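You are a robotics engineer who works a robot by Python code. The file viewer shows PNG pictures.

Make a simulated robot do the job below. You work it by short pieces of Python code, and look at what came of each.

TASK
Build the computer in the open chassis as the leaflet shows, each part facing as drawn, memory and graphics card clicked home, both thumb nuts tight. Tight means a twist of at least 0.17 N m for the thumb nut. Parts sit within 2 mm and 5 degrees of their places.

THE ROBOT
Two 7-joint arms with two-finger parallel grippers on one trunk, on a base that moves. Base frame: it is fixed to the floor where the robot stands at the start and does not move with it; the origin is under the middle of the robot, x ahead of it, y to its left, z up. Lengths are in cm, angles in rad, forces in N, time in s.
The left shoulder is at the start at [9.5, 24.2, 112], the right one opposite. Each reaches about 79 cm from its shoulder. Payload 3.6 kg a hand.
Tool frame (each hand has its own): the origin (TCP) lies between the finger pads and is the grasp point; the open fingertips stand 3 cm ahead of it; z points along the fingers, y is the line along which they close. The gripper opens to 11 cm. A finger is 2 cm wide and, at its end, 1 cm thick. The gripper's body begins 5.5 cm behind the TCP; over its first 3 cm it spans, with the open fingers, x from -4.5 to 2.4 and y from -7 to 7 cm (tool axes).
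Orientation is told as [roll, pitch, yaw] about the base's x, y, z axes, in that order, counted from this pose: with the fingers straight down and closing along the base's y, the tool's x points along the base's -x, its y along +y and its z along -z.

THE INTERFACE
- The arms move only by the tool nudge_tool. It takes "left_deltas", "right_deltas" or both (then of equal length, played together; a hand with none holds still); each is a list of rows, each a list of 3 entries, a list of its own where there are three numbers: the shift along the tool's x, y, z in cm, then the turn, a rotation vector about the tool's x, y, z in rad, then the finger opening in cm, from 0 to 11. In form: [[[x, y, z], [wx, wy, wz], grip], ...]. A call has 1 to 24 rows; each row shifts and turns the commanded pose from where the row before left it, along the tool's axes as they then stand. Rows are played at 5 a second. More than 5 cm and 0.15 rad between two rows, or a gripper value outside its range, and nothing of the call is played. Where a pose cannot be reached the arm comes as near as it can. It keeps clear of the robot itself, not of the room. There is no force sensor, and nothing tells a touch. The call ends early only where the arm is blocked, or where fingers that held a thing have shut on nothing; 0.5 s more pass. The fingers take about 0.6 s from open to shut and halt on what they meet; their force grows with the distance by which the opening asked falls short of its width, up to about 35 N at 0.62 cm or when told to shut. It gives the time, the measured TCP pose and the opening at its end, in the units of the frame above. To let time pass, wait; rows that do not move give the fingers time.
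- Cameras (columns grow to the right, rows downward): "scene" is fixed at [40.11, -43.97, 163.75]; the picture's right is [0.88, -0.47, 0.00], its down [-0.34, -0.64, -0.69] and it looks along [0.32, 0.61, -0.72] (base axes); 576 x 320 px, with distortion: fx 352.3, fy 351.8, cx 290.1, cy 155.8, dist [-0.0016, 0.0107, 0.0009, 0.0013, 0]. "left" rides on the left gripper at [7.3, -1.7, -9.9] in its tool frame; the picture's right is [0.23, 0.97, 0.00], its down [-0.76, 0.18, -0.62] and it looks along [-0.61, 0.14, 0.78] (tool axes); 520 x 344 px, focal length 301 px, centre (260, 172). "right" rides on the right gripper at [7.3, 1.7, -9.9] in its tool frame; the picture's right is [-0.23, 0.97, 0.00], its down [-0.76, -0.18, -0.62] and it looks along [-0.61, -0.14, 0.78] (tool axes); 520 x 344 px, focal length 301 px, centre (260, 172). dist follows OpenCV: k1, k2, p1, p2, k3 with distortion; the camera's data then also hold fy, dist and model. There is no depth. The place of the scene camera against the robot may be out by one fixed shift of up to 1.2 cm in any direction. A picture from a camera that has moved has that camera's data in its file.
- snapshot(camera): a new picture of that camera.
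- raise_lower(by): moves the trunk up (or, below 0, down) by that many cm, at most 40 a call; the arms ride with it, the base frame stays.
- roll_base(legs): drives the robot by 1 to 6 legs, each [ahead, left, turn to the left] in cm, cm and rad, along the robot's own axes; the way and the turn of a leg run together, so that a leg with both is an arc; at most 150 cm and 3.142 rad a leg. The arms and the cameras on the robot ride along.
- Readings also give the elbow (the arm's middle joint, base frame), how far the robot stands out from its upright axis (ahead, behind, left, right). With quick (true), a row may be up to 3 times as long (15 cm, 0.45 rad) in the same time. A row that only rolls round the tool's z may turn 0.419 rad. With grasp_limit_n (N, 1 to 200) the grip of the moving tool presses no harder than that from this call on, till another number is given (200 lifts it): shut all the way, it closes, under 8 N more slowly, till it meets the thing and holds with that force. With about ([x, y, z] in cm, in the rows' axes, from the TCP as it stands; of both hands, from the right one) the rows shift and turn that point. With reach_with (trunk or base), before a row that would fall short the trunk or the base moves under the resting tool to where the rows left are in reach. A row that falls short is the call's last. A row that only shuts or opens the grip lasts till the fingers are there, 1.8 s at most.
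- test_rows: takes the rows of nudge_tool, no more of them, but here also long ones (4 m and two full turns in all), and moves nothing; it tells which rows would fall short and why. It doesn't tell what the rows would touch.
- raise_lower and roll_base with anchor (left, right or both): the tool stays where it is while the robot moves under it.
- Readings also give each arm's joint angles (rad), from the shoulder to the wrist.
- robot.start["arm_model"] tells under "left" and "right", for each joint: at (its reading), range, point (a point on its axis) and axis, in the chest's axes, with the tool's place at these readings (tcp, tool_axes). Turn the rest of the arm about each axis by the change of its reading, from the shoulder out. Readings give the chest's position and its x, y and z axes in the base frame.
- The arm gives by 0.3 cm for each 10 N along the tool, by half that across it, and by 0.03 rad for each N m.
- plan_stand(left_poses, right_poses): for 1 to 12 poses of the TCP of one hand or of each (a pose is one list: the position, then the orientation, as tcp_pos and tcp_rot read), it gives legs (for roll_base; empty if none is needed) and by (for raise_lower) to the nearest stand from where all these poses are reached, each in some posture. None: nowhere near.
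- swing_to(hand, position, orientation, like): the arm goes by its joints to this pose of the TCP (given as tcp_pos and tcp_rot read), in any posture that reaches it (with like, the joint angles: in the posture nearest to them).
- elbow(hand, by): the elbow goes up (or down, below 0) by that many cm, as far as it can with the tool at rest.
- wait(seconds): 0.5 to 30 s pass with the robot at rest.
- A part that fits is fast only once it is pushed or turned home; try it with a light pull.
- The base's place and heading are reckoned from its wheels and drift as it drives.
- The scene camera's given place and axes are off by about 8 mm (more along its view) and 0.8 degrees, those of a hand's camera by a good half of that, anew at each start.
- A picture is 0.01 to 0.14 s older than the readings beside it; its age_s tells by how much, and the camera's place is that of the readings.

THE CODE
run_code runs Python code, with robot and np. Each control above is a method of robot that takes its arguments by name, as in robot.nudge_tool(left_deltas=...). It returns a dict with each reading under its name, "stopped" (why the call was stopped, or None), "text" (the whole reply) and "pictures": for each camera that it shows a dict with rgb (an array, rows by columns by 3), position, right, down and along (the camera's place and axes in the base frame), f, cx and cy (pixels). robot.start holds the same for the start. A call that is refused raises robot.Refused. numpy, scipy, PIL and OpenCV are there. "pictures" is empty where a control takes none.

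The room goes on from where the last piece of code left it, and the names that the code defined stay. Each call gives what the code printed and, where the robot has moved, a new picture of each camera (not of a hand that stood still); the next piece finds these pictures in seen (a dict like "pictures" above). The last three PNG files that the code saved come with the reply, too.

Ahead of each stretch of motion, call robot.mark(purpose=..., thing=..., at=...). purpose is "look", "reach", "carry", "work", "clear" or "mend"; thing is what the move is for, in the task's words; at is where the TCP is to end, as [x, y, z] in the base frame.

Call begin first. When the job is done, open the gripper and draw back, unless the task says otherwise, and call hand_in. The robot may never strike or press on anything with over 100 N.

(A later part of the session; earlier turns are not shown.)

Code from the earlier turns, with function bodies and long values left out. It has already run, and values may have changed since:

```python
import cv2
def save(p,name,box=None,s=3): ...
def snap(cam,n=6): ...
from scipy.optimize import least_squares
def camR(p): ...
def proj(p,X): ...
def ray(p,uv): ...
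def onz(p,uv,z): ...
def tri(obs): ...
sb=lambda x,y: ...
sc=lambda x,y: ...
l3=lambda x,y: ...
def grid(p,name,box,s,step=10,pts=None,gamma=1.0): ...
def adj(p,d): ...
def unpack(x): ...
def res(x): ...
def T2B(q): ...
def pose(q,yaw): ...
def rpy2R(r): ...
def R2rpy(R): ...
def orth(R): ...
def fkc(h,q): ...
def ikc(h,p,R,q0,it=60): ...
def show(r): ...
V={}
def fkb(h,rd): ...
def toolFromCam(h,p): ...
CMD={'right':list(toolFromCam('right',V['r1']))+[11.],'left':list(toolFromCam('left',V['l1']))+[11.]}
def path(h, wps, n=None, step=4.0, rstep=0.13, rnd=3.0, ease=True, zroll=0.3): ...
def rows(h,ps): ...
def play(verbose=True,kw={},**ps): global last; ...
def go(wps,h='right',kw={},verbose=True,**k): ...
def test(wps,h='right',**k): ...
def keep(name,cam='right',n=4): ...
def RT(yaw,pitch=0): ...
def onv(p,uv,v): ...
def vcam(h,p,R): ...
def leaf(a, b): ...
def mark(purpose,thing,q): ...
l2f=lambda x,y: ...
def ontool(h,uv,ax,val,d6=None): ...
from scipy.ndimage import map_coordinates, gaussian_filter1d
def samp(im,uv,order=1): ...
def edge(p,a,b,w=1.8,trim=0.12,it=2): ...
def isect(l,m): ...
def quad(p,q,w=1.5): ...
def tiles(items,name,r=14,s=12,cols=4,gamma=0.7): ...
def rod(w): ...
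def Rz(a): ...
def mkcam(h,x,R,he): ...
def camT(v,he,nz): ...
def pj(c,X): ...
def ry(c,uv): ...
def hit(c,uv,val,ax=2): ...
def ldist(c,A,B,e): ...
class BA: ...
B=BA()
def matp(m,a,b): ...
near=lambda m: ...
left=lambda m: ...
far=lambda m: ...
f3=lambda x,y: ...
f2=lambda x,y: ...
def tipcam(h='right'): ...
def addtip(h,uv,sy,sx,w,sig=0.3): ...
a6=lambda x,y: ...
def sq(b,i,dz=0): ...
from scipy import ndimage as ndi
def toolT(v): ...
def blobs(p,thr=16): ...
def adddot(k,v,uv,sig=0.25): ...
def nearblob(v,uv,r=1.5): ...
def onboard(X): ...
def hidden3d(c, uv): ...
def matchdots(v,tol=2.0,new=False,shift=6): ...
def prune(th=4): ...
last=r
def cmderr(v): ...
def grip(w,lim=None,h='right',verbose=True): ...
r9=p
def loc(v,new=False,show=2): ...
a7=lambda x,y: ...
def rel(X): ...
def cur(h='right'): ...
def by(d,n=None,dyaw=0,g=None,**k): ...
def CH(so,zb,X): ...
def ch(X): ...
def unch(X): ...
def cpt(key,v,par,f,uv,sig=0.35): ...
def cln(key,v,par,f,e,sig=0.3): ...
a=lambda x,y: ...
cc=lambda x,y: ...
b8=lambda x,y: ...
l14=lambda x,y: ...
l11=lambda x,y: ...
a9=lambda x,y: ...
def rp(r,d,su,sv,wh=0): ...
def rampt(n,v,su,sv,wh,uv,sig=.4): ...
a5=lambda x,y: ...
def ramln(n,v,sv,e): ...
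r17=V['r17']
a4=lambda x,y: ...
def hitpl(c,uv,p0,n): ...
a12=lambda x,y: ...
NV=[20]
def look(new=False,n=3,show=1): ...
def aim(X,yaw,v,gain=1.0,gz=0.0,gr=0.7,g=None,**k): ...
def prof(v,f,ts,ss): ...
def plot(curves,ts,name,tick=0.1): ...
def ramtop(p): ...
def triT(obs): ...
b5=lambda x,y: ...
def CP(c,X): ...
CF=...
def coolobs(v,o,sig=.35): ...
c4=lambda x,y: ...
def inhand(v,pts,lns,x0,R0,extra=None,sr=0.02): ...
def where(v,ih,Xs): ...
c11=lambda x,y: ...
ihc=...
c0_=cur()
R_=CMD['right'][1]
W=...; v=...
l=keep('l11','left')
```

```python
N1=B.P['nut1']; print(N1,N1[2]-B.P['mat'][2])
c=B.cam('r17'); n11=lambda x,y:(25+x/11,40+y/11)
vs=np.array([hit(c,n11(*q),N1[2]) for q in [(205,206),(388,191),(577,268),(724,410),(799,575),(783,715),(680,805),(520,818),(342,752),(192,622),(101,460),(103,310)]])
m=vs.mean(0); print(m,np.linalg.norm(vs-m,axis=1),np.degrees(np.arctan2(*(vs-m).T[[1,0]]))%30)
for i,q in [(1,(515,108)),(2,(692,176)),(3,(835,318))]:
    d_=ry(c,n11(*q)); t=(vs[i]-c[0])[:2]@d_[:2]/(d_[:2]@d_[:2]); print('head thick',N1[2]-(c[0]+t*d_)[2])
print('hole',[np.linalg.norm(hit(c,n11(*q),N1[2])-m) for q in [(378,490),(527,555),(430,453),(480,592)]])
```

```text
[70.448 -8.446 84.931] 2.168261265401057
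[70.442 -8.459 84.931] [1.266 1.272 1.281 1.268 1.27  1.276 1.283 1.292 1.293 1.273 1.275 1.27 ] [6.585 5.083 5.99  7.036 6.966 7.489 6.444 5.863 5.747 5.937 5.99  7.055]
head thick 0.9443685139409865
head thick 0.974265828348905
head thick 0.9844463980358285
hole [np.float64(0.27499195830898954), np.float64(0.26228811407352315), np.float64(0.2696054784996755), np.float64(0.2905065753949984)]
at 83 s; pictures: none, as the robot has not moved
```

```python
mark('clear','cooler',cur()+[0,0,6])
r=play(right=[(T2B(cur()+[0,0,0.3]),CMD['right'][1],0),(T2B(cur()+[0,0,0.3]),CMD['right'][1],7.0)])
c0_=cur()
mark('reach','thumb nut 1',(70.445,-8.45,87.43))
w=[(T2B(c0_+[0,0,6.5]),None,7.0),(T2B((74,20,101)),RT(-150),5),(T2B((70.4,-6.5,96)),RT(-105),4),(T2B((70.4,-8.38,89.3)),RT(-98.6),4)]
if r['right_gripper_width']>6.3:
    r=go(w,rnd=2); v='r%d'%NV[0]; NV[0]+=1; p=keep(v); print(v)
    grid(p,'a.png',(170,30,350,170),7,20,gamma=0.8,pts=pj(B.cam(v),np.vstack([vs,N1])))
```

```text
right t 83.9 cmdT [77.281 40.618 95.15 ] e [ 0.141 -0.127  0.06 ] [ 0.006  0.002 -0.004] ecam [0. 0. 0.] [0. 0. 0.] w 6.98 q [1.763, 0.012, -1.45, 1.248, -2.323, 2.058, 0.733] elb [ 70.573  12.209 111.31 ] chz 112.09
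right t 87.8 cmdT [70.4  -8.38 89.3 ] e [ 0.011 -0.064  0.23 ] [-0.001  0.002 -0.002] ecam [0. 0. 0.] [0. 0. 0.] w 4.11 q [1.803, 1.62, -1.695, 2.201, -2.192, 1.792, -1.19] elb [ 47.979 -26.747 111.22 ] chz 112.03
r42
at 88 s; pictures: scene, right, a.png
```

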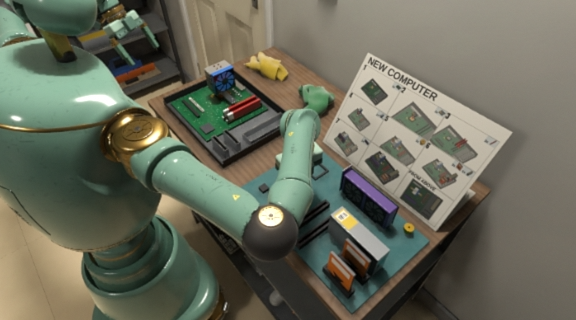

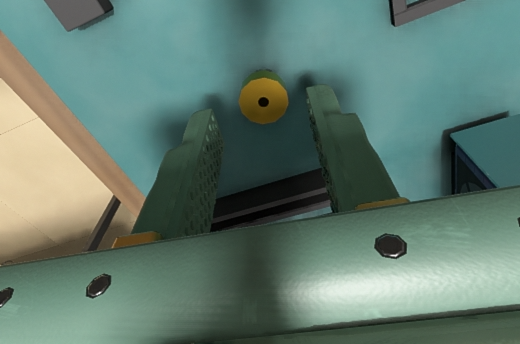

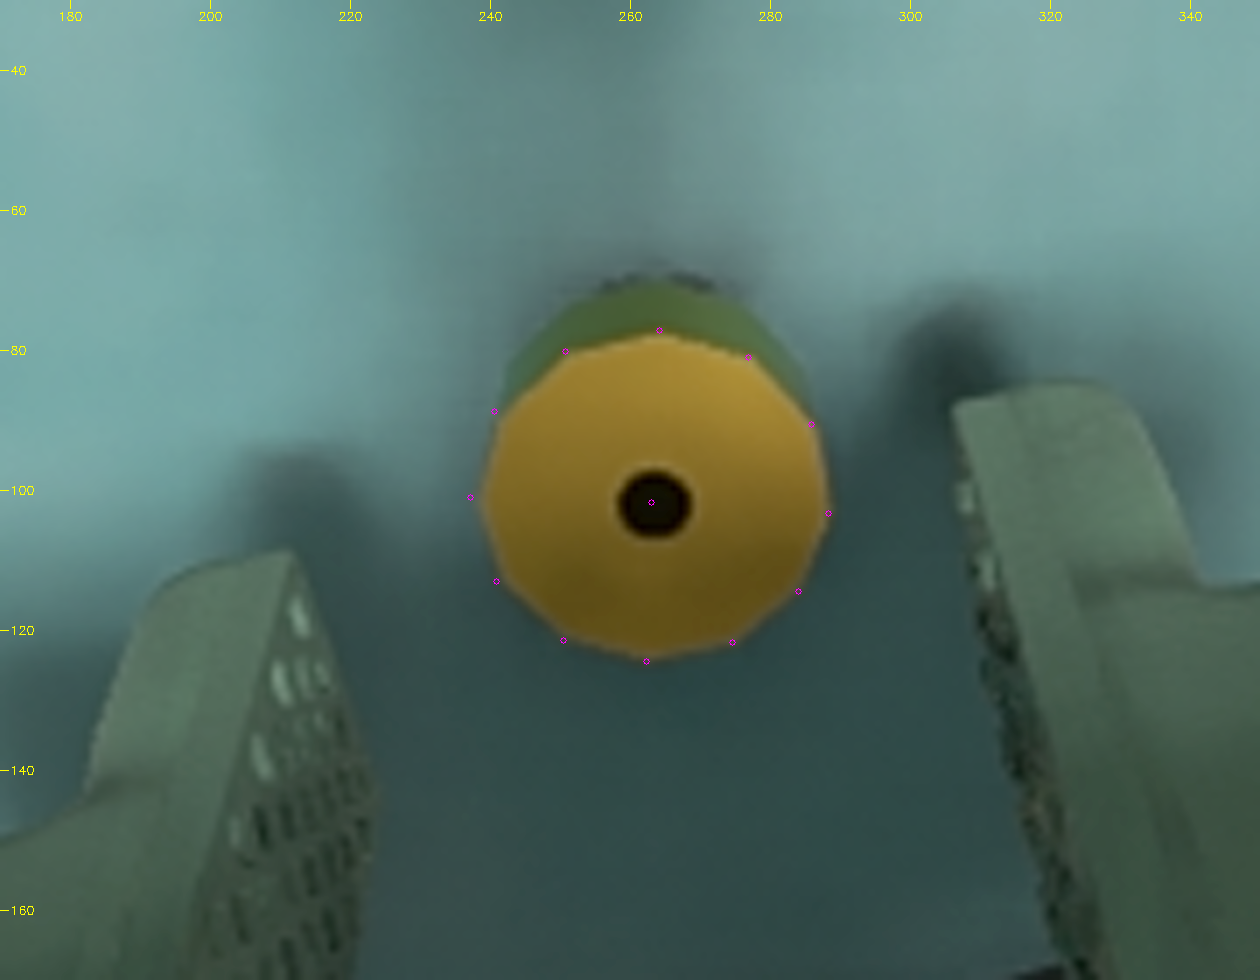

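```python
def darkspot(p,uv,r=9):
    x,y=np.round(uv).astype(int); g=p['flt'][y-r:y+r+1,x-r:x+r+1,0]; hi=np.median(np.r_[g[0],g[-1],g[:,0],g[:,-1]]); lo=g.min()
    w=np.clip((0.7*hi+0.3*lo-g)/(0.4*(hi-lo)),0,1); lab,n=ndi.label(w>0); m=lab==lab.flat[g.argmin()]; w=np.maximum(w*m,ndi.binary_erosion(ndi.binary_fill_holes(m),iterations=2))
    cy,cx=ndi.center_of_mass(w); return np.array([x-r+cx+.5,y-r+cy+.5])
uv=darkspot(V[v],(263.5,102)); B.pt('nut1',v,uv); B.solve(show=2); x,R=B.tool(v); N1=B.P['nut1']; print(uv,R.T@(N1-x),cmderr(v))
dd=N1-x; dd[2]+=2.45
r=by(dd,n=3,g=3.6); p=keep('tmp',n=2); uv=darkspot(p,pj(tipcam(),[0,0,2.45])); h0=hit(tipcam(),uv,last['right_tcp_pos'][2]-N1[2]); print(uv,h0)
r=grip(0,200); v='r%d'%NV[0]; NV[0]+=1; p=keep(v); uv=darkspot(p,pj(tipcam(),[0,0,2.45])); print(uv,hit(tipcam(),uv,B.tool(v)[0][2]-N1[2]))
grid(p,'a.png',(200,60,330,170),8,20,gamma=0.7,pts=[uv])
```

```text
it 7 n 650 m 2543 chi2 792.7 [('d52@r33', 4.0), ('d30@r11', 4.0)]
[263.539 102.274] [-0.023  0.035  4.613] (array([ 0.034, -0.041,  0.248]), array([-0.   ,  0.003, -0.002]))
right t 88.8 cmdT [70.417 -8.409 87.137] e [-0.063 -0.115  0.243] [-0.001  0.002 -0.004] ecam [0. 0. 0.] [0. 0. 0.] w 3.67 q [1.756, 1.611, -1.73, 2.192, -2.197, 1.703, -1.145] elb [ 48.227 -26.43  111.27 ] chz 112.03
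[264.922 123.611] [-0.027  0.086  2.444]
right t 89.3 cmdT [70.417 -8.409 87.137] e [-0.029  0.001  0.203] [-0.001  0.002 -0.002] ecam [0. 0. 0.] [0. 0. 0.] w 2.29 q [1.756, 1.609, -1.731, 2.189, -2.197, 1.7, -1.143] elb [ 48.179 -26.717 111.26 ] chz 112.03
[262.928 125.21 ] [-0.061 -0.013  2.401]
at 89 s; pictures: scene, right, a.png
```

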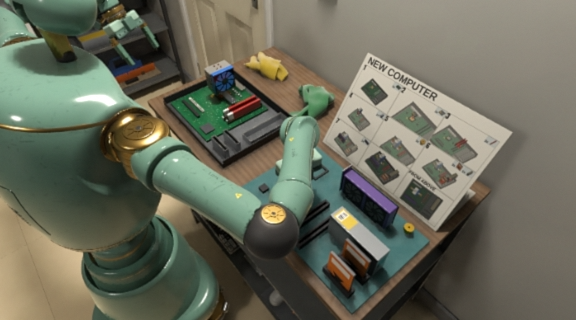

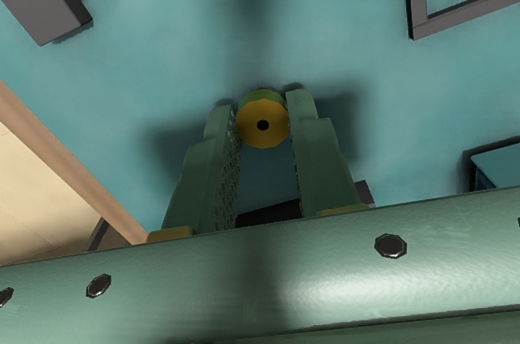

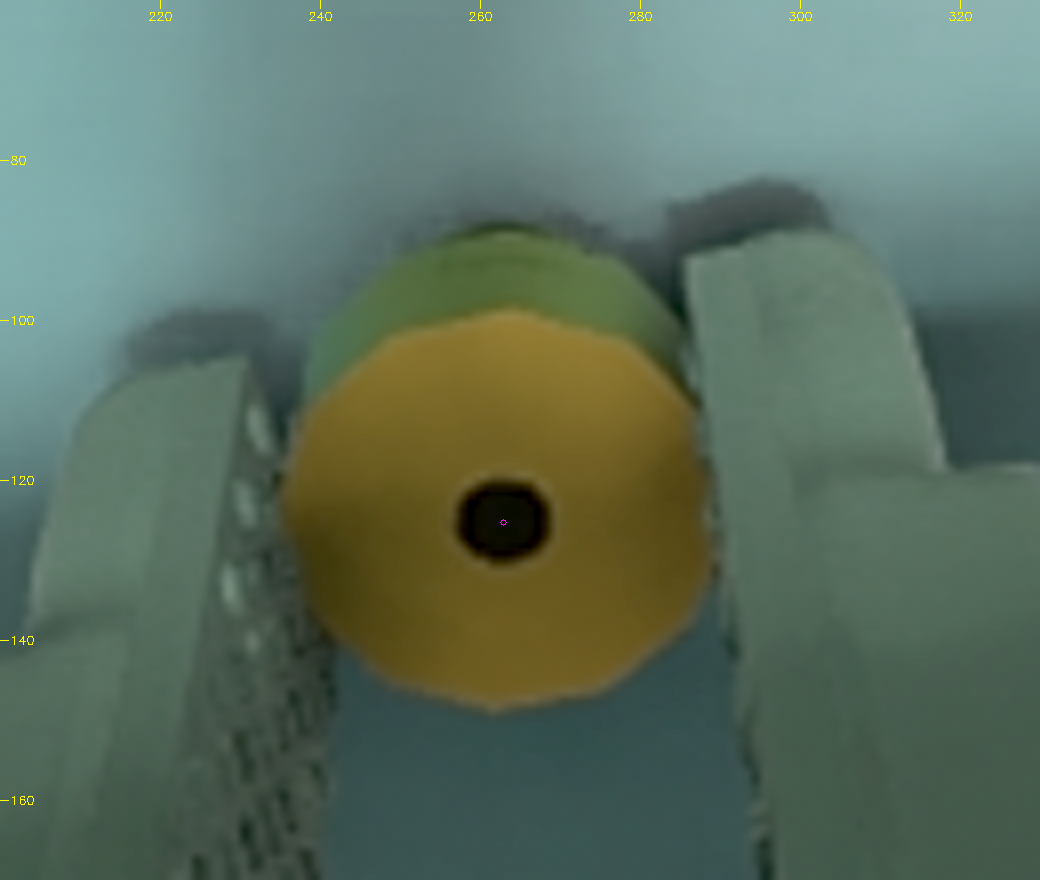

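```python
sL=ch([0,6.2,0]); c0_=cur()
mark('carry','thumb nut 1',(sL[0],sL[1],91.3))
w=[(T2B(c0_+[0,0,5]),RT(-95)),(T2B((68,22,98)),RT(-45)),(T2B((68.5,46.5,100.5)),RT(-5)),(T2B((sL[0],sL[1]+1.3,98.5)),RT(10)),(T2B((sL[0],sL[1]+.15,92.3)),RT(10))]
test(w,rnd=2)
r=go(w,rnd=2); v=look(); p=V[v]; uv=darkspot(p,(263,125)); print(uv)
grid(p,'a.png',(0,0,520,260),3,20,gamma=0.7)
l=keep('l12','left'); loc('l12'); grid(l,'c.png',(255,110,365,240),8,10,gamma=0.6)
```

```text
21 rows every row is in reach
right t 93.9 cmdT [77.18  46.903 92.3  ] e [ 0.187 -0.012  0.16 ] [ 0.001  0.003 -0.005] ecam [0. 0. 0.] [0. 0. 0.] w 2.28 q [1.89, -0.243, -1.775, 0.89, -1.885, 1.752, -2.538] elb [ 67.053  19.579 114.04 ] chz 112.01
r44 blobs 83 matched 5 shift [ 0.716 -0.377]
it 3 n 662 m 2565 chi2 796.8 [('d52@r33', 4.0)]
r44 tool [77.311 46.871 92.464] rpy deg [0.113 0.177 9.739] err [ 0.131 -0.032  0.164] [ 0.001  0.003 -0.005]
   chassis [0.132 6.315 8.897] yaw 9.111782154615268
[262.909 124.87 ]
l12 blobs 30 matched 28 shift [ 0.274 -0.055]
it 3 n 668 m 2627 chi2 908.3 [('d50@l12', 5.0), ('d33@l12', 4.3)]
it 3 n 668 m 2621 chi2 817.2 [('d52@r33', 4.0), ('d30@r11', 4.0)]
l12 tool [59.984 61.102 99.839] rpy deg [  0.213 -27.842 -64.204] err [-0.016  0.102 -0.161] [ 0.004 -0.002 -0.002]
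at 94 s; pictures: scene, right, a.png, c.png
```

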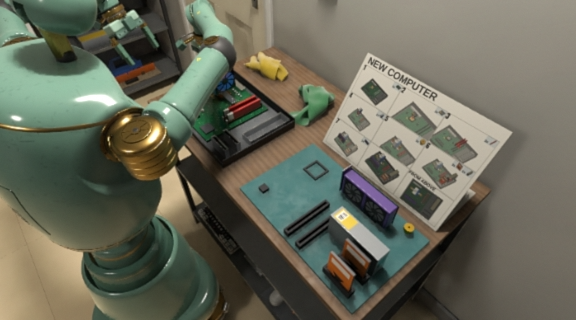

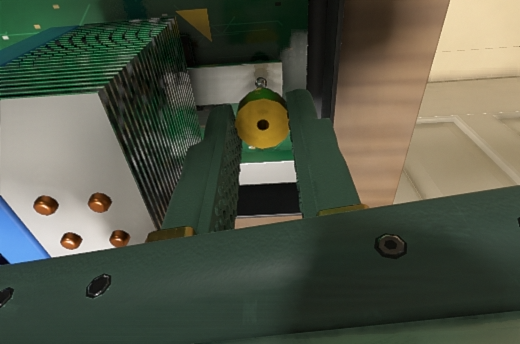

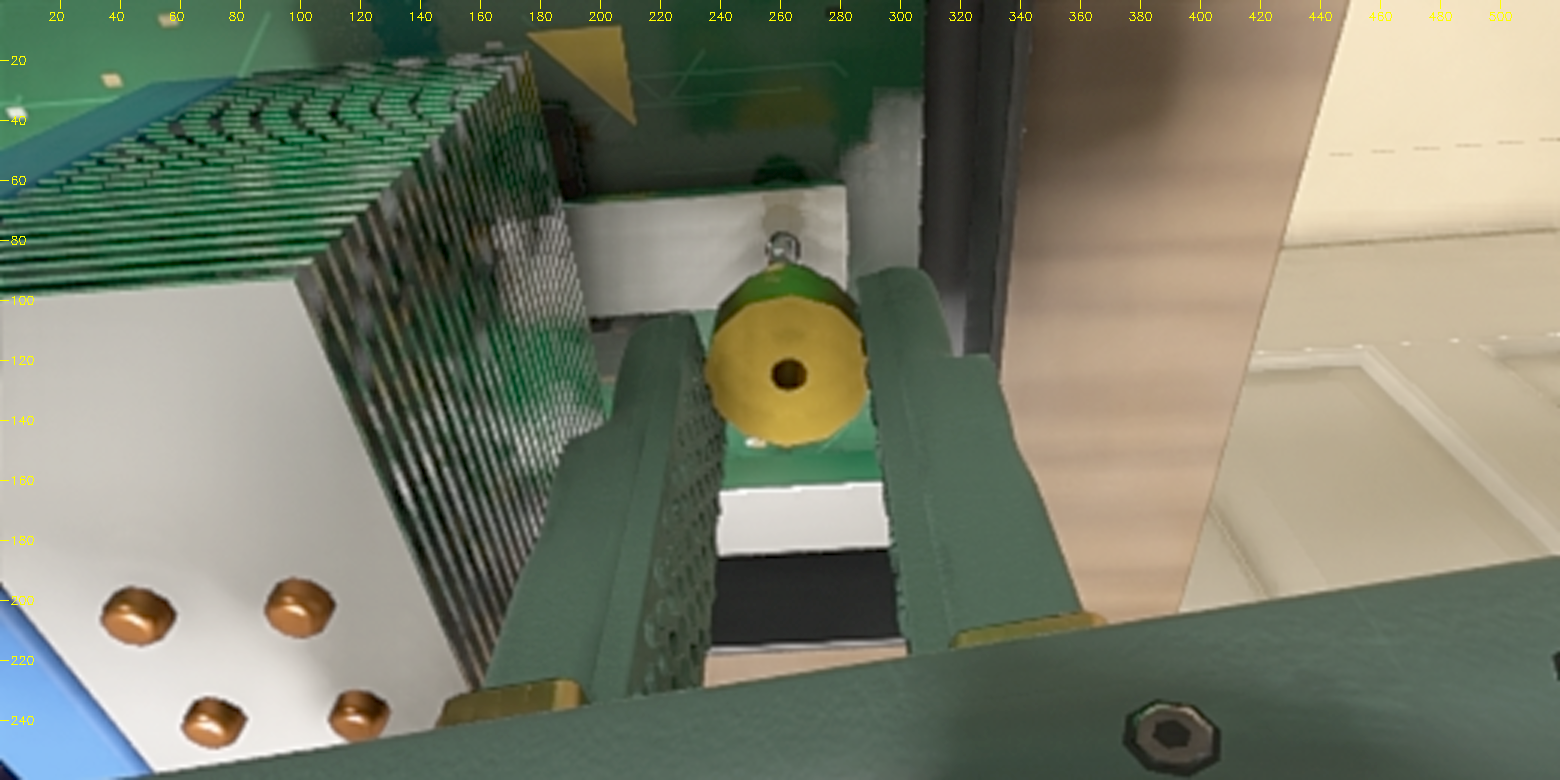

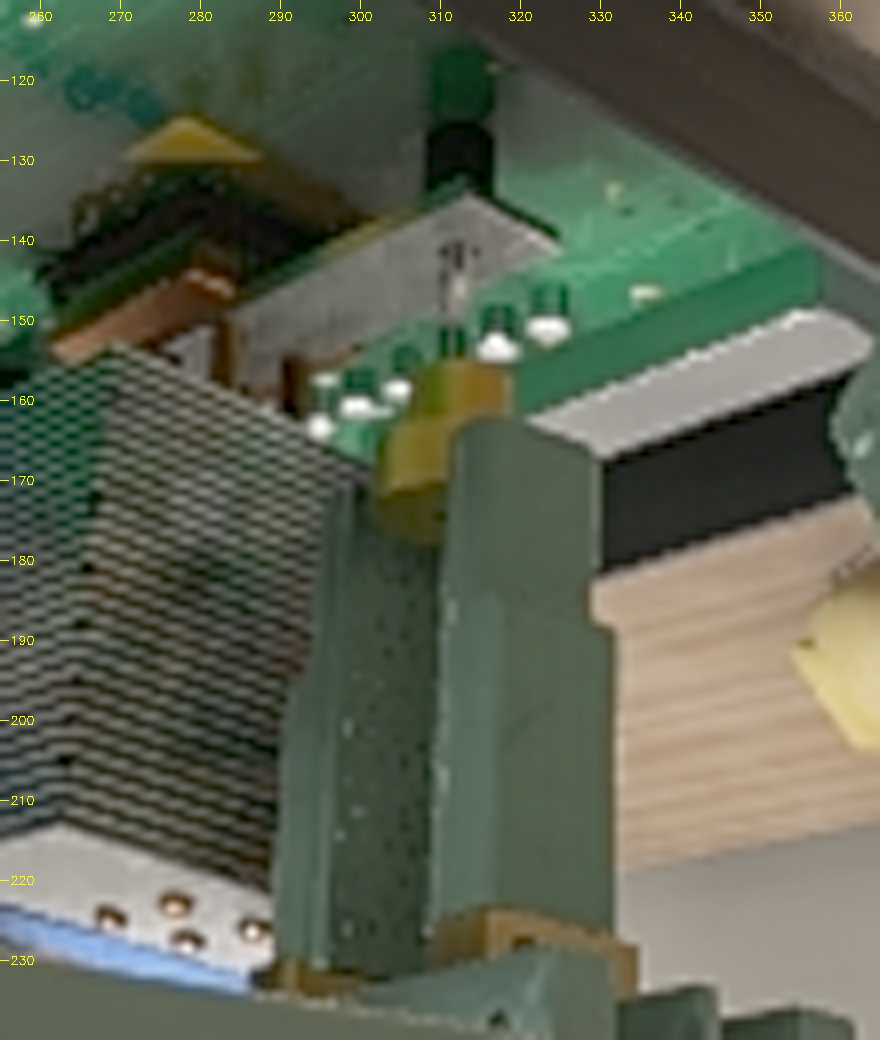

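```python
def boxmask(c,lo,hi):
    P_=pj(c,ch([[a,b,z] for a in(lo[0],hi[0]) for b in(lo[1],hi[1]) for z in(lo[2],hi[2])])); return cv2.convexHull(np.float32(P_))
SOLID=[((-4.1,-2.95,1),(4.1,2.95,12)),((-1.2,-7.5,0),(1.2,7.5,2.1)),((-7.2,-13.7,0),(7.2,-10.55,3.8))]
def hidden3d(c,uv):
    P3=ch([[4.4,-4.4+1.2*i,.75] for i in range(8)])
    if np.linalg.norm(pj(c,P3)-uv,axis=1).min()<4: return True
    return any(cv2.pointPolygonTest(boxmask(c,*s),(float(uv[0]),float(uv[1])),True)>-2.5 for s in SOLID)
for k in [k for k in B.B if k.endswith('@r44') or k.endswith('@l12')]: B.B.pop(k)
matchdots('r44');matchdots('l12')
for i,o in enumerate([{'r11':l3(449,180),'r15':l3(386,369),'r44':l3(637,128)},{'r11':l3(467,253),'r15':l3(417,424),'r44':l3(621,26)},{'r11':l3(537,247),'r15':l3(475,409),'r44':l3(524,33)}]):
    for w_,uv in o.items(): B.pt('tri%d'%i,w_,uv,.5)
so=B.P['sock'];B.par('coolB',[so[0],so[1],B.P['zb'][0]+1.96,so[3]],[.1,.1,.03,.015])
PIPE={'p++':[.8,1.62,10.08],'p+-':[.8,.02,10.08],'p-+':[-.8,1.62,10.08],'p--':[-.8,.02,10.08]}
def coolB(v,o,sig=.4):
    for k,uv in o.items(): B.fpt('coolB'+k,v,['coolB','coold'],lambda c,d,k=k:CP(c,PIPE[k] if k in PIPE else CF[k](d)),uv,sig*(3 if k[0] in 'pt' else 1))
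coolB('r44',{'bLn':l3(846,186),'tNL':l3(295,278)});coolB('r41',{'bRf':(140+977/4,80/4),'bRn':(140+973/4,232/4)})
B.solve();B.pr('coolB');x,R=B.tool('r44');print(unch(x),unch(B.P['coolB'][:3]),cmderr('r44'))
c=B.cam('l12'); c8=lambda x,y:(255+x/8,110+y/8)
def axisdist(c,uv,x,R):
    d=ry(c,uv); n=np.cross(d,R[:,2]); n/=np.linalg.norm(n); X=hitpl(c,uv,x,np.cross(n,R[:,2])); return round((X-x)@n,3),round((X-x)@R[:,2],3)
for n,q in [('collar L',(410,390)),('collar R',(513,390)),('head L',(379,480)),('finger tip part',(602,520)),('finger thick',(616,800)),('finger thick other',(277,880)),('gold',(638,970)),('gold other',(248,985))]: print(n,axisdist(c,c8(*q),x,R))
for n,q,ax,val in [('gold lower corner',(490,908),0,1.1),('body hump',(585,951),0,2.4),('body lower',(430,985),0,2.4),('body y',(712,988),0,0),('body y2',(850,1012),0,-4.5)]:
    print(n,R.T@(hitpl(c,c8(*q),x+R[:,ax]*val,R[:,ax])-x))
for q in [(1106,618),(953,634),(440,712),(578,680)]: print(hit(tipcam(),l3(*q),1.1,0))
```

```text
r44 blobs 3 matched 2 shift [ 0.045 -0.045]
l12 blobs 26 matched 24 shift [-0.115 -0.023]
it 6 n 681 m 2652 chi2 868.4 [('d33@l12', 4.3), ('d8@l12', 4.2), ('d30@r11', 4.0), ('d52@r33', 4.0), ('ram1_l-1@r17', 3.9), ('d22@r31', 3.9)]
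coolB [77.287 40.575 85.535  0.007] +- [0.019 0.02  0.028 0.003]
[0.13  6.309 8.9  ] [0.039 0.02  1.979] (array([ 0.13 , -0.038,  0.156]), array([ 0.001,  0.003, -0.004]))
collar L (np.float64(-0.744), np.float64(4.368))
collar R (np.float64(0.801), np.float64(4.425))
head L (np.float64(-1.137), np.float64(2.821))
finger tip part (np.float64(2.144), np.float64(2.269))
finger thick (np.float64(2.389), np.float64(-2.015))
finger thick other (np.float64(-2.243), np.float64(-3.478))
gold (np.float64(2.702), np.float64(-4.402))
gold other (np.float64(-2.539), np.float64(-4.998))
gold lower corner [ 1.1    2.663 -4.392]
body hump [ 2.4    6.153 -5.781]
body lower [ 2.4    3.27  -5.729]
body y [ 0.     5.493 -5.617]
body y2 [-4.5    3.124 -4.691]
[ 1.1    2.726 -4.394]
[ 1.1    1.563 -4.311]
[ 1.1   -2.885 -4.279]
[ 1.1   -1.633 -4.161]
at 94 s; pictures: none, as the robot has not moved
```

```python
def snapcorner(p,c,X,A,Bp,L=1.6,w=2.0):
    # corner X with edges toward A and Bp (3D)
    E=[]
    for Y in(A,Bp):
        d=np.array(Y)-X; d=d/np.linalg.norm(d)*min(L,np.linalg.norm(d)); a,b=pj(c,[X,X+d]); E.append(edge(p,a,b,w))
    return isect(*E)
def triobs(v):
    c=B.cam(v);T=[B.P['tri%d'%i] for i in range(3)]; g=pj(c,T)
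    if g[:,1].min()<2 or any(hidden3d(c,q) for q in g[:2]): return
    q=quad(V[v],g,2)
    for i in range(3):
        if np.linalg.norm(q[i]-g[i])<3: B.pt('tri%d'%i,v,q[i],.5)
def barobs(v,k):
    c=B.cam(v);d=B.P['coold'];cb=B.P['coolB'];X=np.array(CF[k](d))
    uv=snapcorner(V[v],c,CP(cb,X),CP(cb,X*[-1,1,1]),CP(cb,X*[1,0,1]),1.3); coolB(v,{k:uv}); return uv
r=by([-0.10,-0.09,-0.75],n=3)
v='r%d'%NV[0]; NV[0]+=1; p=keep(v); triobs(v); print(barobs(v,'bLn')); loc(v); x,R=B.tool(v); print(unch(x+R@[-.04,-.01,4.6]))
l=keep('l13','left'); loc('l13'); grid(l,'c.png',(290,120,340,185),14,10,gamma=0.6,pts=pj(B.cam('l13'),ch([[0,6.2,z] for z in(0,2,3.26,4,5)])))
grid(p,'a.png',(220,50,310,160),8,10,gamma=0.7,pts=pj(B.cam(v),ch([[0,6.2,z] for z in(2,3.26,unch(x)[2]-2.42)])))
```

```text
right t 94.9 cmdT [77.08  46.813 91.55 ] e [ 0.155 -0.018 -0.06 ] [ 0.001  0.004 -0.004] ecam [0. 0. 0.] [0. 0. 0.] w 2.28 q [1.874, -0.237, -1.778, 0.904, -1.89, 1.737, -2.522] elb [ 67.489  19.766 113.55 ] chz 112.01
[285.346  70.487]
r45 blobs 3 matched 2 shift [ 1.377 -0.412]
it 3 n 687 m 2670 chi2 871.7 [('d33@l12', 4.3), ('d8@l12', 4.2)]
it 3 n 687 m 2664 chi2 788.0 [('d30@r11', 4.0), ('ram1_l-1@r17', 3.9)]
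r45 tool [77.171 46.726 91.573] rpy deg [0.138 0.222 9.707] err [ 0.091 -0.087  0.023] [ 0.002  0.004 -0.005]
[0.012 6.171 3.414]
l13 blobs 29 matched 25 shift [0.204 0.08 ]
it 3 n 693 m 2720 chi2 844.7 [('d33@l13', 4.8), ('d30@r11', 4.0)]
it 3 n 693 m 2718 chi2 814.1 [('d30@r11', 4.0), ('d22@r31', 4.0)]
l13 tool [60.    61.096 99.835] rpy deg [  0.19  -27.812 -64.202] err [-0.     0.096 -0.165] [ 0.004 -0.001 -0.002]
at 95 s; pictures: scene, right, c.png, a.png
```

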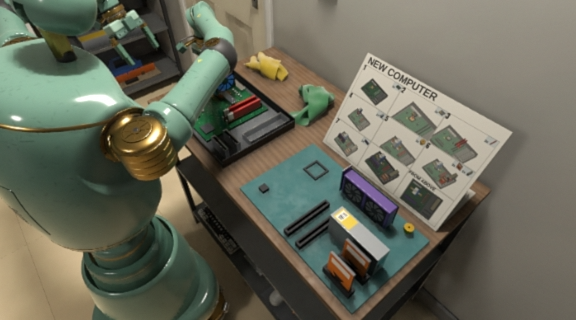

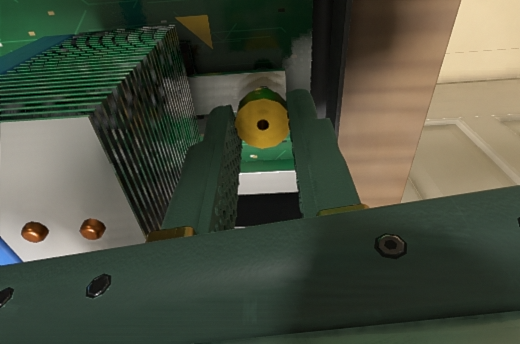

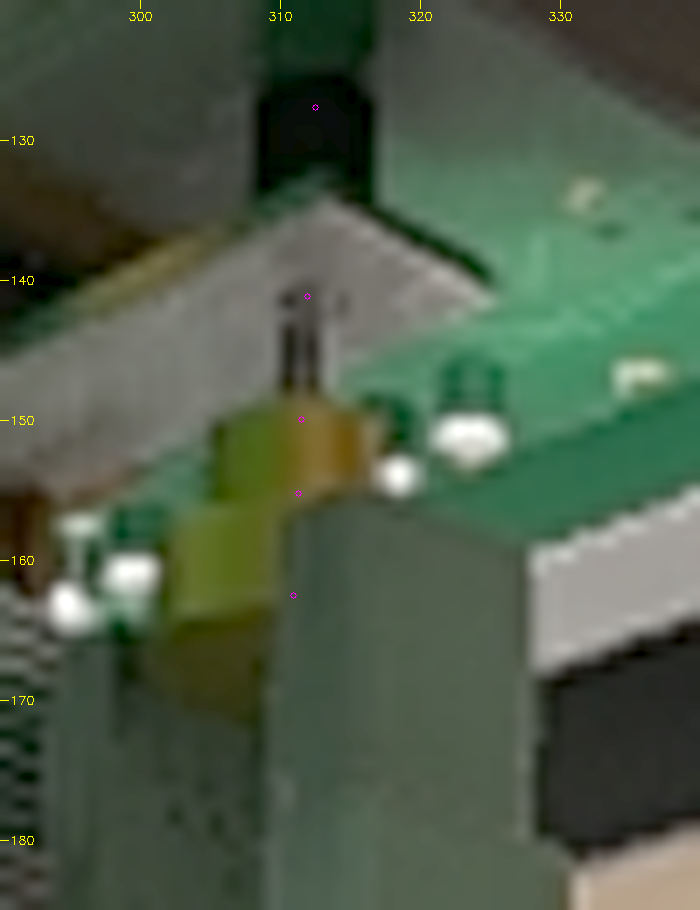

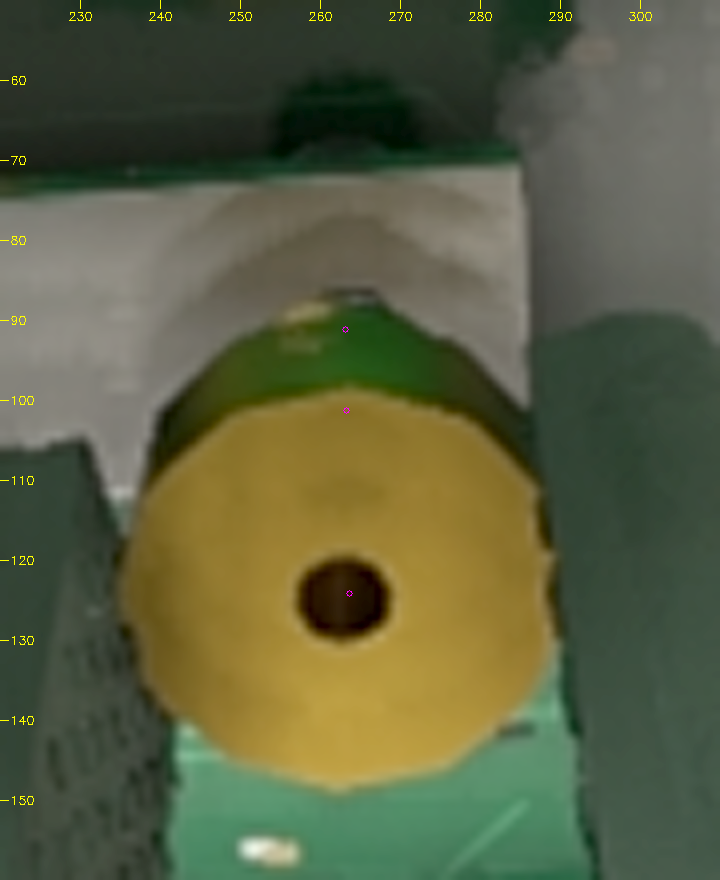

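```python
def lookN(bar='bLn'):
    v='r%d'%NV[0]; NV[0]+=1; p=keep(v,n=3)
    try: triobs(v)
    except Exception as e: print('tri',e)
    if bar: barobs(v,bar)
    loc(v,show=1); x,R=B.tool(v); print('   TCP chassis',unch(x),'nut bottom',unch(x+R@[-.04,-.01,4.6]),'hole px',darkspot(p,(263,125),12)); return v
r=by([0,0.025,-0.75],n=4); v=lookN()
l=keep('l14','left'); grid(l,'c.png',(290,120,340,185),12,10,gamma=0.6)
```

```text
right t 96.2 cmdT [77.08  46.838 90.8  ] e [ 0.145 -0.143 -0.05 ] [ 0.003  0.005 -0.004] ecam [0. 0. 0.] [0. 0. 0.] w 2.28 q [1.859, -0.239, -1.784, 0.901, -1.894, 1.723, -2.515] elb [ 67.2    19.804 113.27 ] chz 112.01
r46 blobs 3 matched 2 shift [-0.3   -1.013]
it 3 n 699 m 2736 chi2 816.9 [('d30@r11', 4.0)]
r46 tool [77.16  46.751 90.808] rpy deg [0.191 0.149 9.725] err [ 0.08  -0.087  0.008] [ 0.003  0.003 -0.005]
   TCP chassis [-0.018  6.192  7.251] nut bottom [0.009 6.202 2.651] hole px [262.963 124.889]
at 96 s; pictures: scene, right, c.png
```

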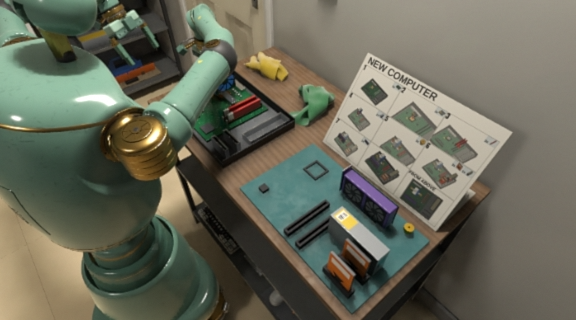

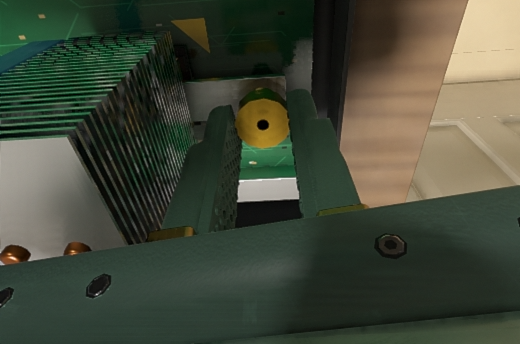

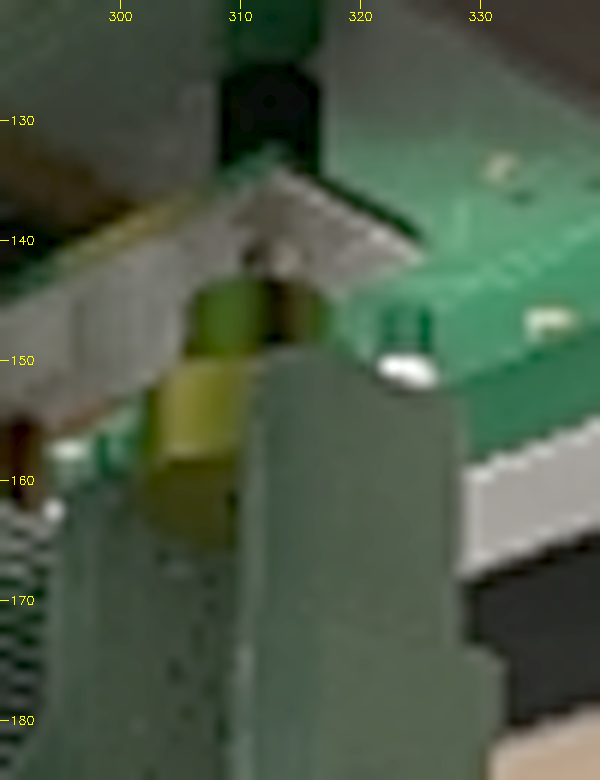

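```python
r=by([0,0,-0.6],n=3); v=lookN()
l=keep('l14','left'); grid(l,'c.png',(255,110,365,240),7,10,gamma=0.6)
```

```text
right t 97.0 cmdT [77.08  46.838 90.2  ] e [ 0.016 -0.076  0.31 ] [ 0.003  0.005 -0.004] ecam [0. 0. 0.] [0. 0. 0.] w 2.27 q [1.85, -0.241, -1.787, 0.897, -1.895, 1.716, -2.515] elb [ 67.514  19.74  112.65 ] chz 112.03
r47 blobs 3 matched 2 shift [-0.298 -0.377]
it 3 n 705 m 2754 chi2 819.5 [('d30@r11', 4.0)]
r47 tool [77.147 46.736 90.451] rpy deg [0.264 0.153 9.737] err [ 0.067 -0.102  0.251] [ 0.004  0.003 -0.005]
   TCP chassis [-0.029  6.178  6.894] nut bottom [-0.004  6.194  2.294] hole px [262.917 125.017]
at 97 s; pictures: scene, right, c.png
```

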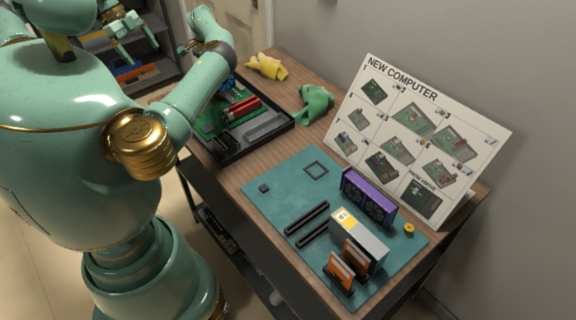

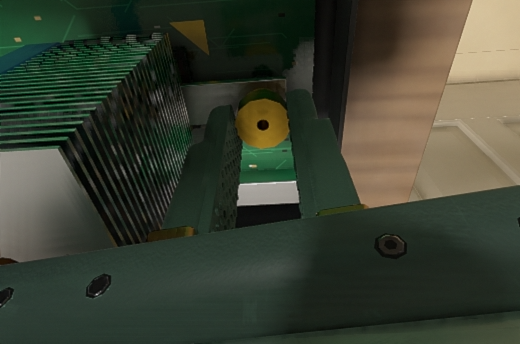

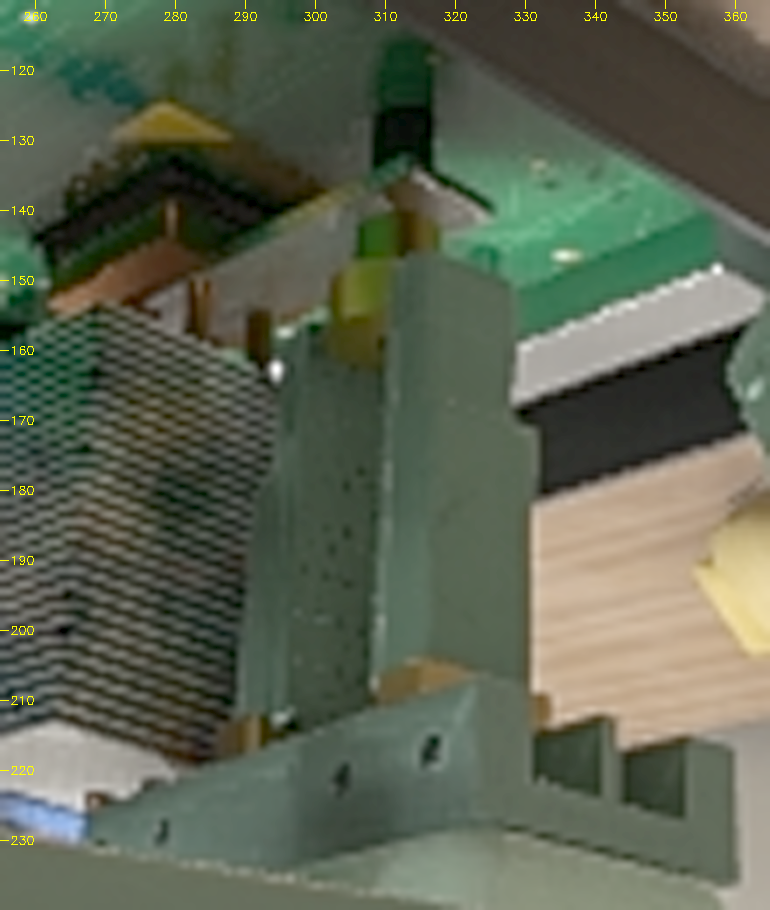

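```python
def nutfit(p,z0=2.42):
    # polygon phase of the nut's top face in the tool frame
    tc=tipcam(); uv=darkspot(p,pj(tc,[-.04,0,z0]),12); C0=hit(tc,uv,z0)
    A=np.radians(np.r_[np.arange(-55,56,1.5),np.arange(135,226,1.5)]); rr=np.arange(1.05,1.42,0.005)
    I=samp(p['flt'],pj(tc,C0+rr[None,:,None]*np.c_[np.cos(A),np.sin(A),0*A][:,None]))
    y=(I[...,0]-0.5*I[...,1]-0.5*I[...,2]); g=-gaussian_filter1d(y,5,axis=1,order=1); re=rr[g.argmax(1)]
    M=np.c_[np.ones_like(A),np.cos(A),np.sin(A),np.cos(2*A),np.cos(12*A),np.sin(12*A)]
    o=least_squares(lambda k:M@k-re,np.r_[np.median(re),0,0,0,0,0],loss='soft_l1',f_scale=.01).x
    return dict(c=C0.round(3),r=round(o[0],3),ph=round(np.degrees(np.arctan2(o[5],o[4]))/12%30,1),amp=round(np.hypot(o[4],o[5]),4))
def turn(a,per=0.3,lim=None,g=None,verbose=True):
    n=max(1,int(np.ceil(abs(a)/per+(1 if abs(a)>2*per else 0)))); w=np.ones(n)
    if n>=3: w[0]=w[-1]=.5
    t=np.cumsum(w)/w.sum()*a; p,R,g0=CMD['right']
    return play(verbose=verbose,kw={} if lim is None else {'grasp_limit_n':lim},right=[(p,R@Rz(x),g0 if g is None else g) for x in t])
print(nutfit(V[v]))
mark('work','thumb nut 1',cur())
r=turn(1.75,lim=13); v=lookN(None); print(nutfit(V[v]))
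l=keep('l14','left'); grid(l,'c.png',(255,110,365,240),7,10,gamma=0.6)
```

```text
{'c': array([-0.063, -0.015,  2.42 ]), 'r': np.float64(1.24), 'ph': np.float64(17.0), 'amp': np.float64(0.0148)}
right t 98.7 cmdT [77.08  46.838 90.2  ] e [ 0.028 -0.068  0.26 ] [-0.002 -0.004  0.002] ecam [0. 0. 0.] [0. 0. 0.] w 2.27 q [1.775, -0.232, -1.642, 0.902, -2.115, 1.827, -0.806] elb [ 67.845  19.561 110.98 ] chz 112.01
r48 blobs 18 matched 12 shift [-1.493  0.039]
it 3 n 711 m 2790 chi2 843.6 [('d30@r11', 4.0)]
it 1 n 711 m 2788 chi2 826.9 [('d22@r31', 4.0)]
r48 tool [77.153 46.766 90.405] rpy deg [  0.272  -0.101 -90.107] err [ 0.073 -0.072  0.205] [-0.002 -0.005  0.003]
   TCP chassis [-0.022  6.208  6.845] nut bottom [-0.011  6.16   2.245] hole px [262.971 124.667]
{'c': array([-0.048, -0.008,  2.42 ]), 'r': np.float64(1.23), 'ph': np.float64(19.5), 'amp': np.float64(0.0149)}
at 99 s; pictures: scene, right, c.png
```

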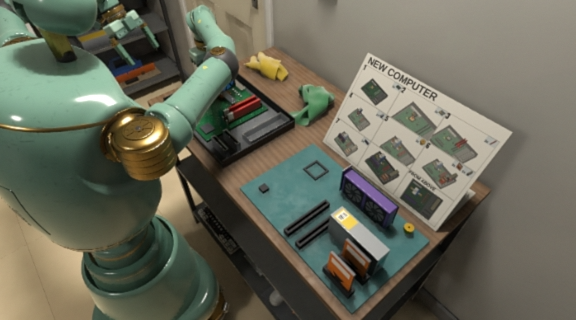

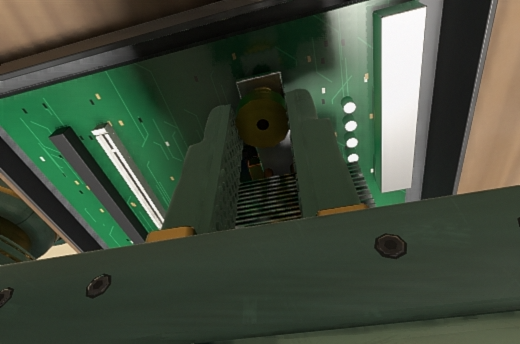

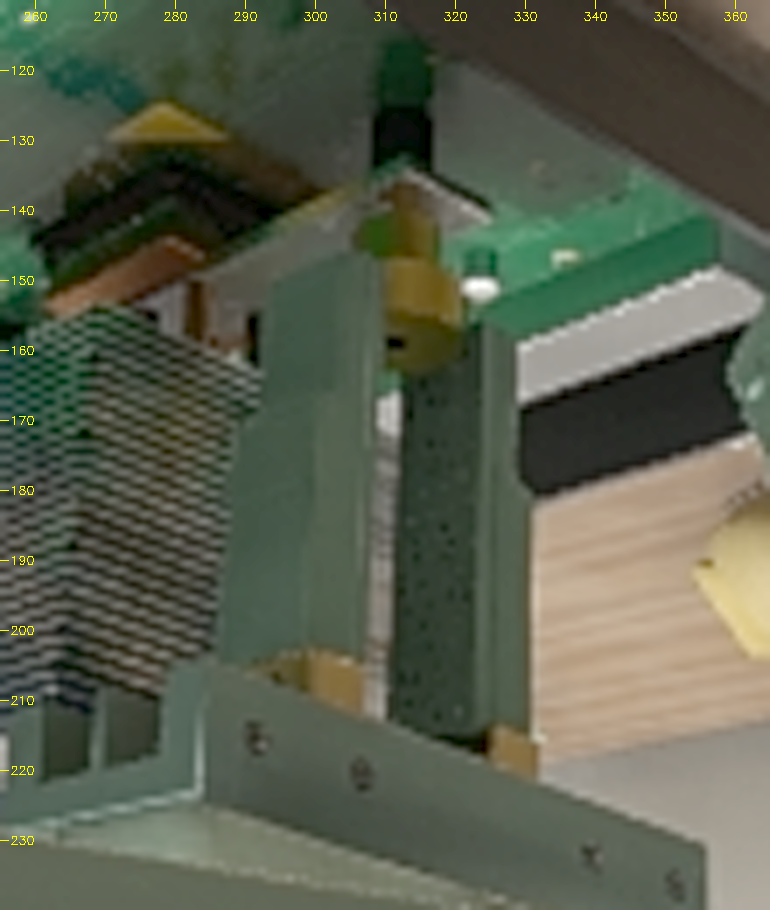

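```python
r=turn(1.8); v=lookN(None); print(nutfit(V[v]))
if cmderr(v)[1][2]<0.009 and not r['stopped']:
    r=turn(2.85-r['right_joint angles'][6]); v=lookN(None); print(nutfit(V[v]))
l=keep('l14','left'); grid(l,'c.png',(255,110,365,240),6,10,gamma=0.6)
```

```text
right t 100.4 cmdT [77.08  46.838 90.2  ] e [ 0.122 -0.108  0.18 ] [-0.    -0.001 -0.002] ecam [0. 0. 0.] [0. 0. 0.] w 2.27 q [1.681, -0.232, -1.47, 0.899, -2.372, 1.962, 0.923] elb [ 67.554  19.334 109.05 ] chz 112.06
r49 blobs 6 matched 3 shift [ 0.22 -1.52]
it 3 n 717 m 2800 chi2 828.8 [('d22@r31', 4.0)]
r49 tool [77.179 46.743 90.397] rpy deg [  0.018   0.084 166.496] err [ 0.098 -0.095  0.197] [-0.001 -0.001 -0.002]
   TCP chassis [0.001 6.187 6.837] nut bottom [-0.029  6.204  2.236] hole px [262.703 124.786]
{'c': array([-0.052, -0.021,  2.42 ]), 'r': np.float64(1.243), 'ph': np.float64(20.6), 'amp': np.float64(0.0142)}
right t 102.3 cmdT [77.08  46.838 90.2  ] e [ 0.132 -0.11   0.15 ] [ 0.002 -0.003 -0.007] ecam [0. 0. 0.] [0. 0. 0.] w 2.26 q [1.62, -0.239, -1.354, 0.904, -2.546, 2.049, 2.794] elb [ 67.122  19.667 107.21 ] chz 112.08
it 3 n 723 m 2806 chi2 828.8 [('d22@r31', 4.0)]
r50 tool [77.153 46.755 90.33 ] rpy deg [ 0.004 -0.132 55.884] err [ 0.073 -0.083  0.13 ] [ 0.002 -0.001 -0.005]
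   TCP chassis [-0.024  6.2    6.77 ] nut bottom [0.013 6.236 2.17 ] hole px [262.791 124.723]
{'c': array([-0.05 , -0.017,  2.42 ]), 'r': np.float64(1.245), 'ph': np.float64(20.7), 'amp': np.float64(0.0139)}
at 102 s; pictures: scene, right, c.png
```

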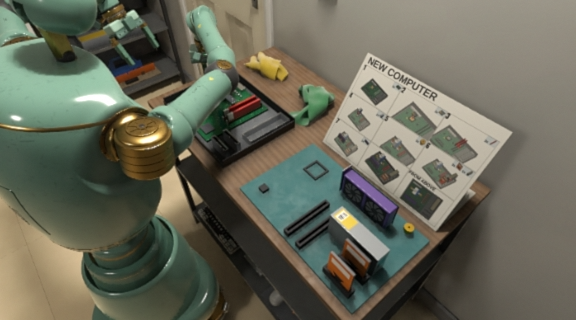

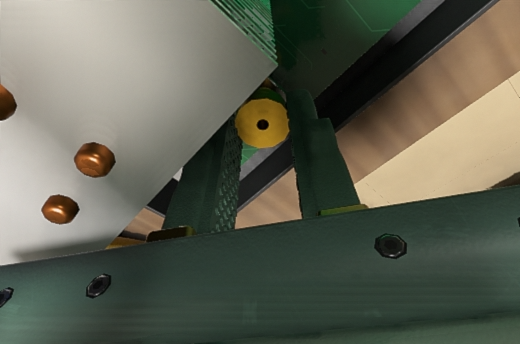

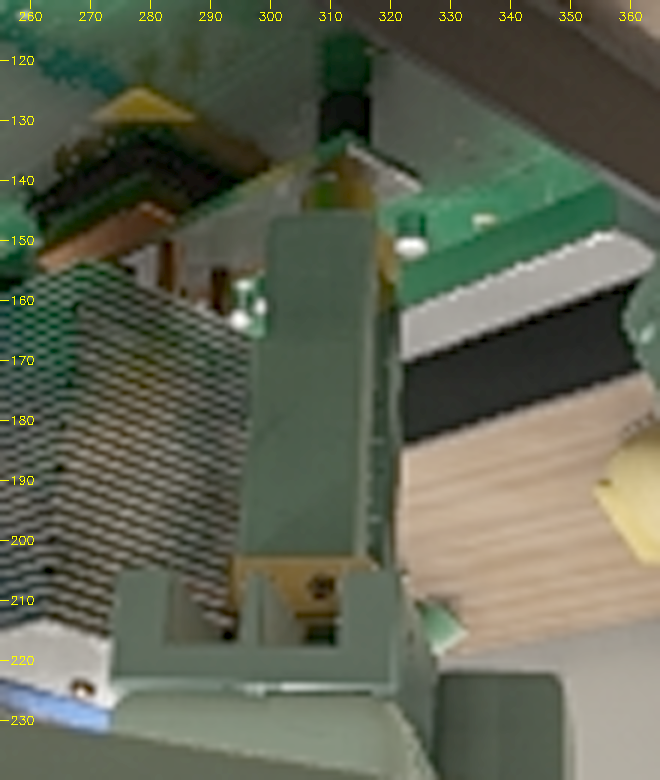

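```python
def rewind(A,away,dz=0.0,dxy=(0,0),per=0.38):
    p,R,_=CMD['right']; up=p+T2B([0,away,1.0]); end=p+T2B([dxy[0],dxy[1],dz])
    n=int(np.ceil(A/per))+1; w=np.ones(n); w[0]=w[-1]=.5; t=np.cumsum(w)/w.sum()*A; R2=R@Rz(-A)
    r=play(verbose=False,right=[(p,R,2.9)])
    if r['right_gripper_width']<2.6: print('not open',r['right_gripper_width']); return r
    ps=[(p+T2B([0,0,.65]),R,2.9),(up,R,2.9)]+[(up,R@Rz(-x),2.9) for x in t]+[(end+T2B([0,0,.8]),R2,2.9),(end+T2B([0,0,.35]),R2,2.9),(end,R2,2.9)]
    return play(right=ps)
r=rewind(np.radians(324),0.4,dz=0.03); v=lookN(); print(nutfit(V[v]))
grid(V[v],'a.png',(200,60,330,170),6,20,gamma=0.7)
```

```text
right t 108.0 cmdT [77.08  46.838 90.23 ] e [-0.043 -0.013  0.12 ] [ 0.003 -0.002  0.002] ecam [0. 0. 0.] [0. 0. 0.] w 2.89 q [1.88, -0.248, -1.848, 0.906, -1.815, 1.667, -2.676] elb [ 67.346  19.866 113.56 ] chz 112.06
r51 blobs 3 matched 1 shift [-0.455 -0.17 ]
it 3 n 729 m 2822 chi2 831.6 [('d22@r31', 4.0)]
r51 tool [77.074 46.787 90.343] rpy deg [ 0.099 -0.196 20.246] err [-0.006 -0.051  0.113] [ 0.003 -0.003  0.001]
   TCP chassis [-0.102  6.234  6.783] nut bottom [-0.048  6.251  2.183] hole px [261.656 126.195]
{'c': array([-0.112, -0.082,  2.42 ]), 'r': np.float64(1.244), 'ph': np.float64(14.9), 'amp': np.float64(0.0155)}
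at 108 s; pictures: scene, right, a.png
```

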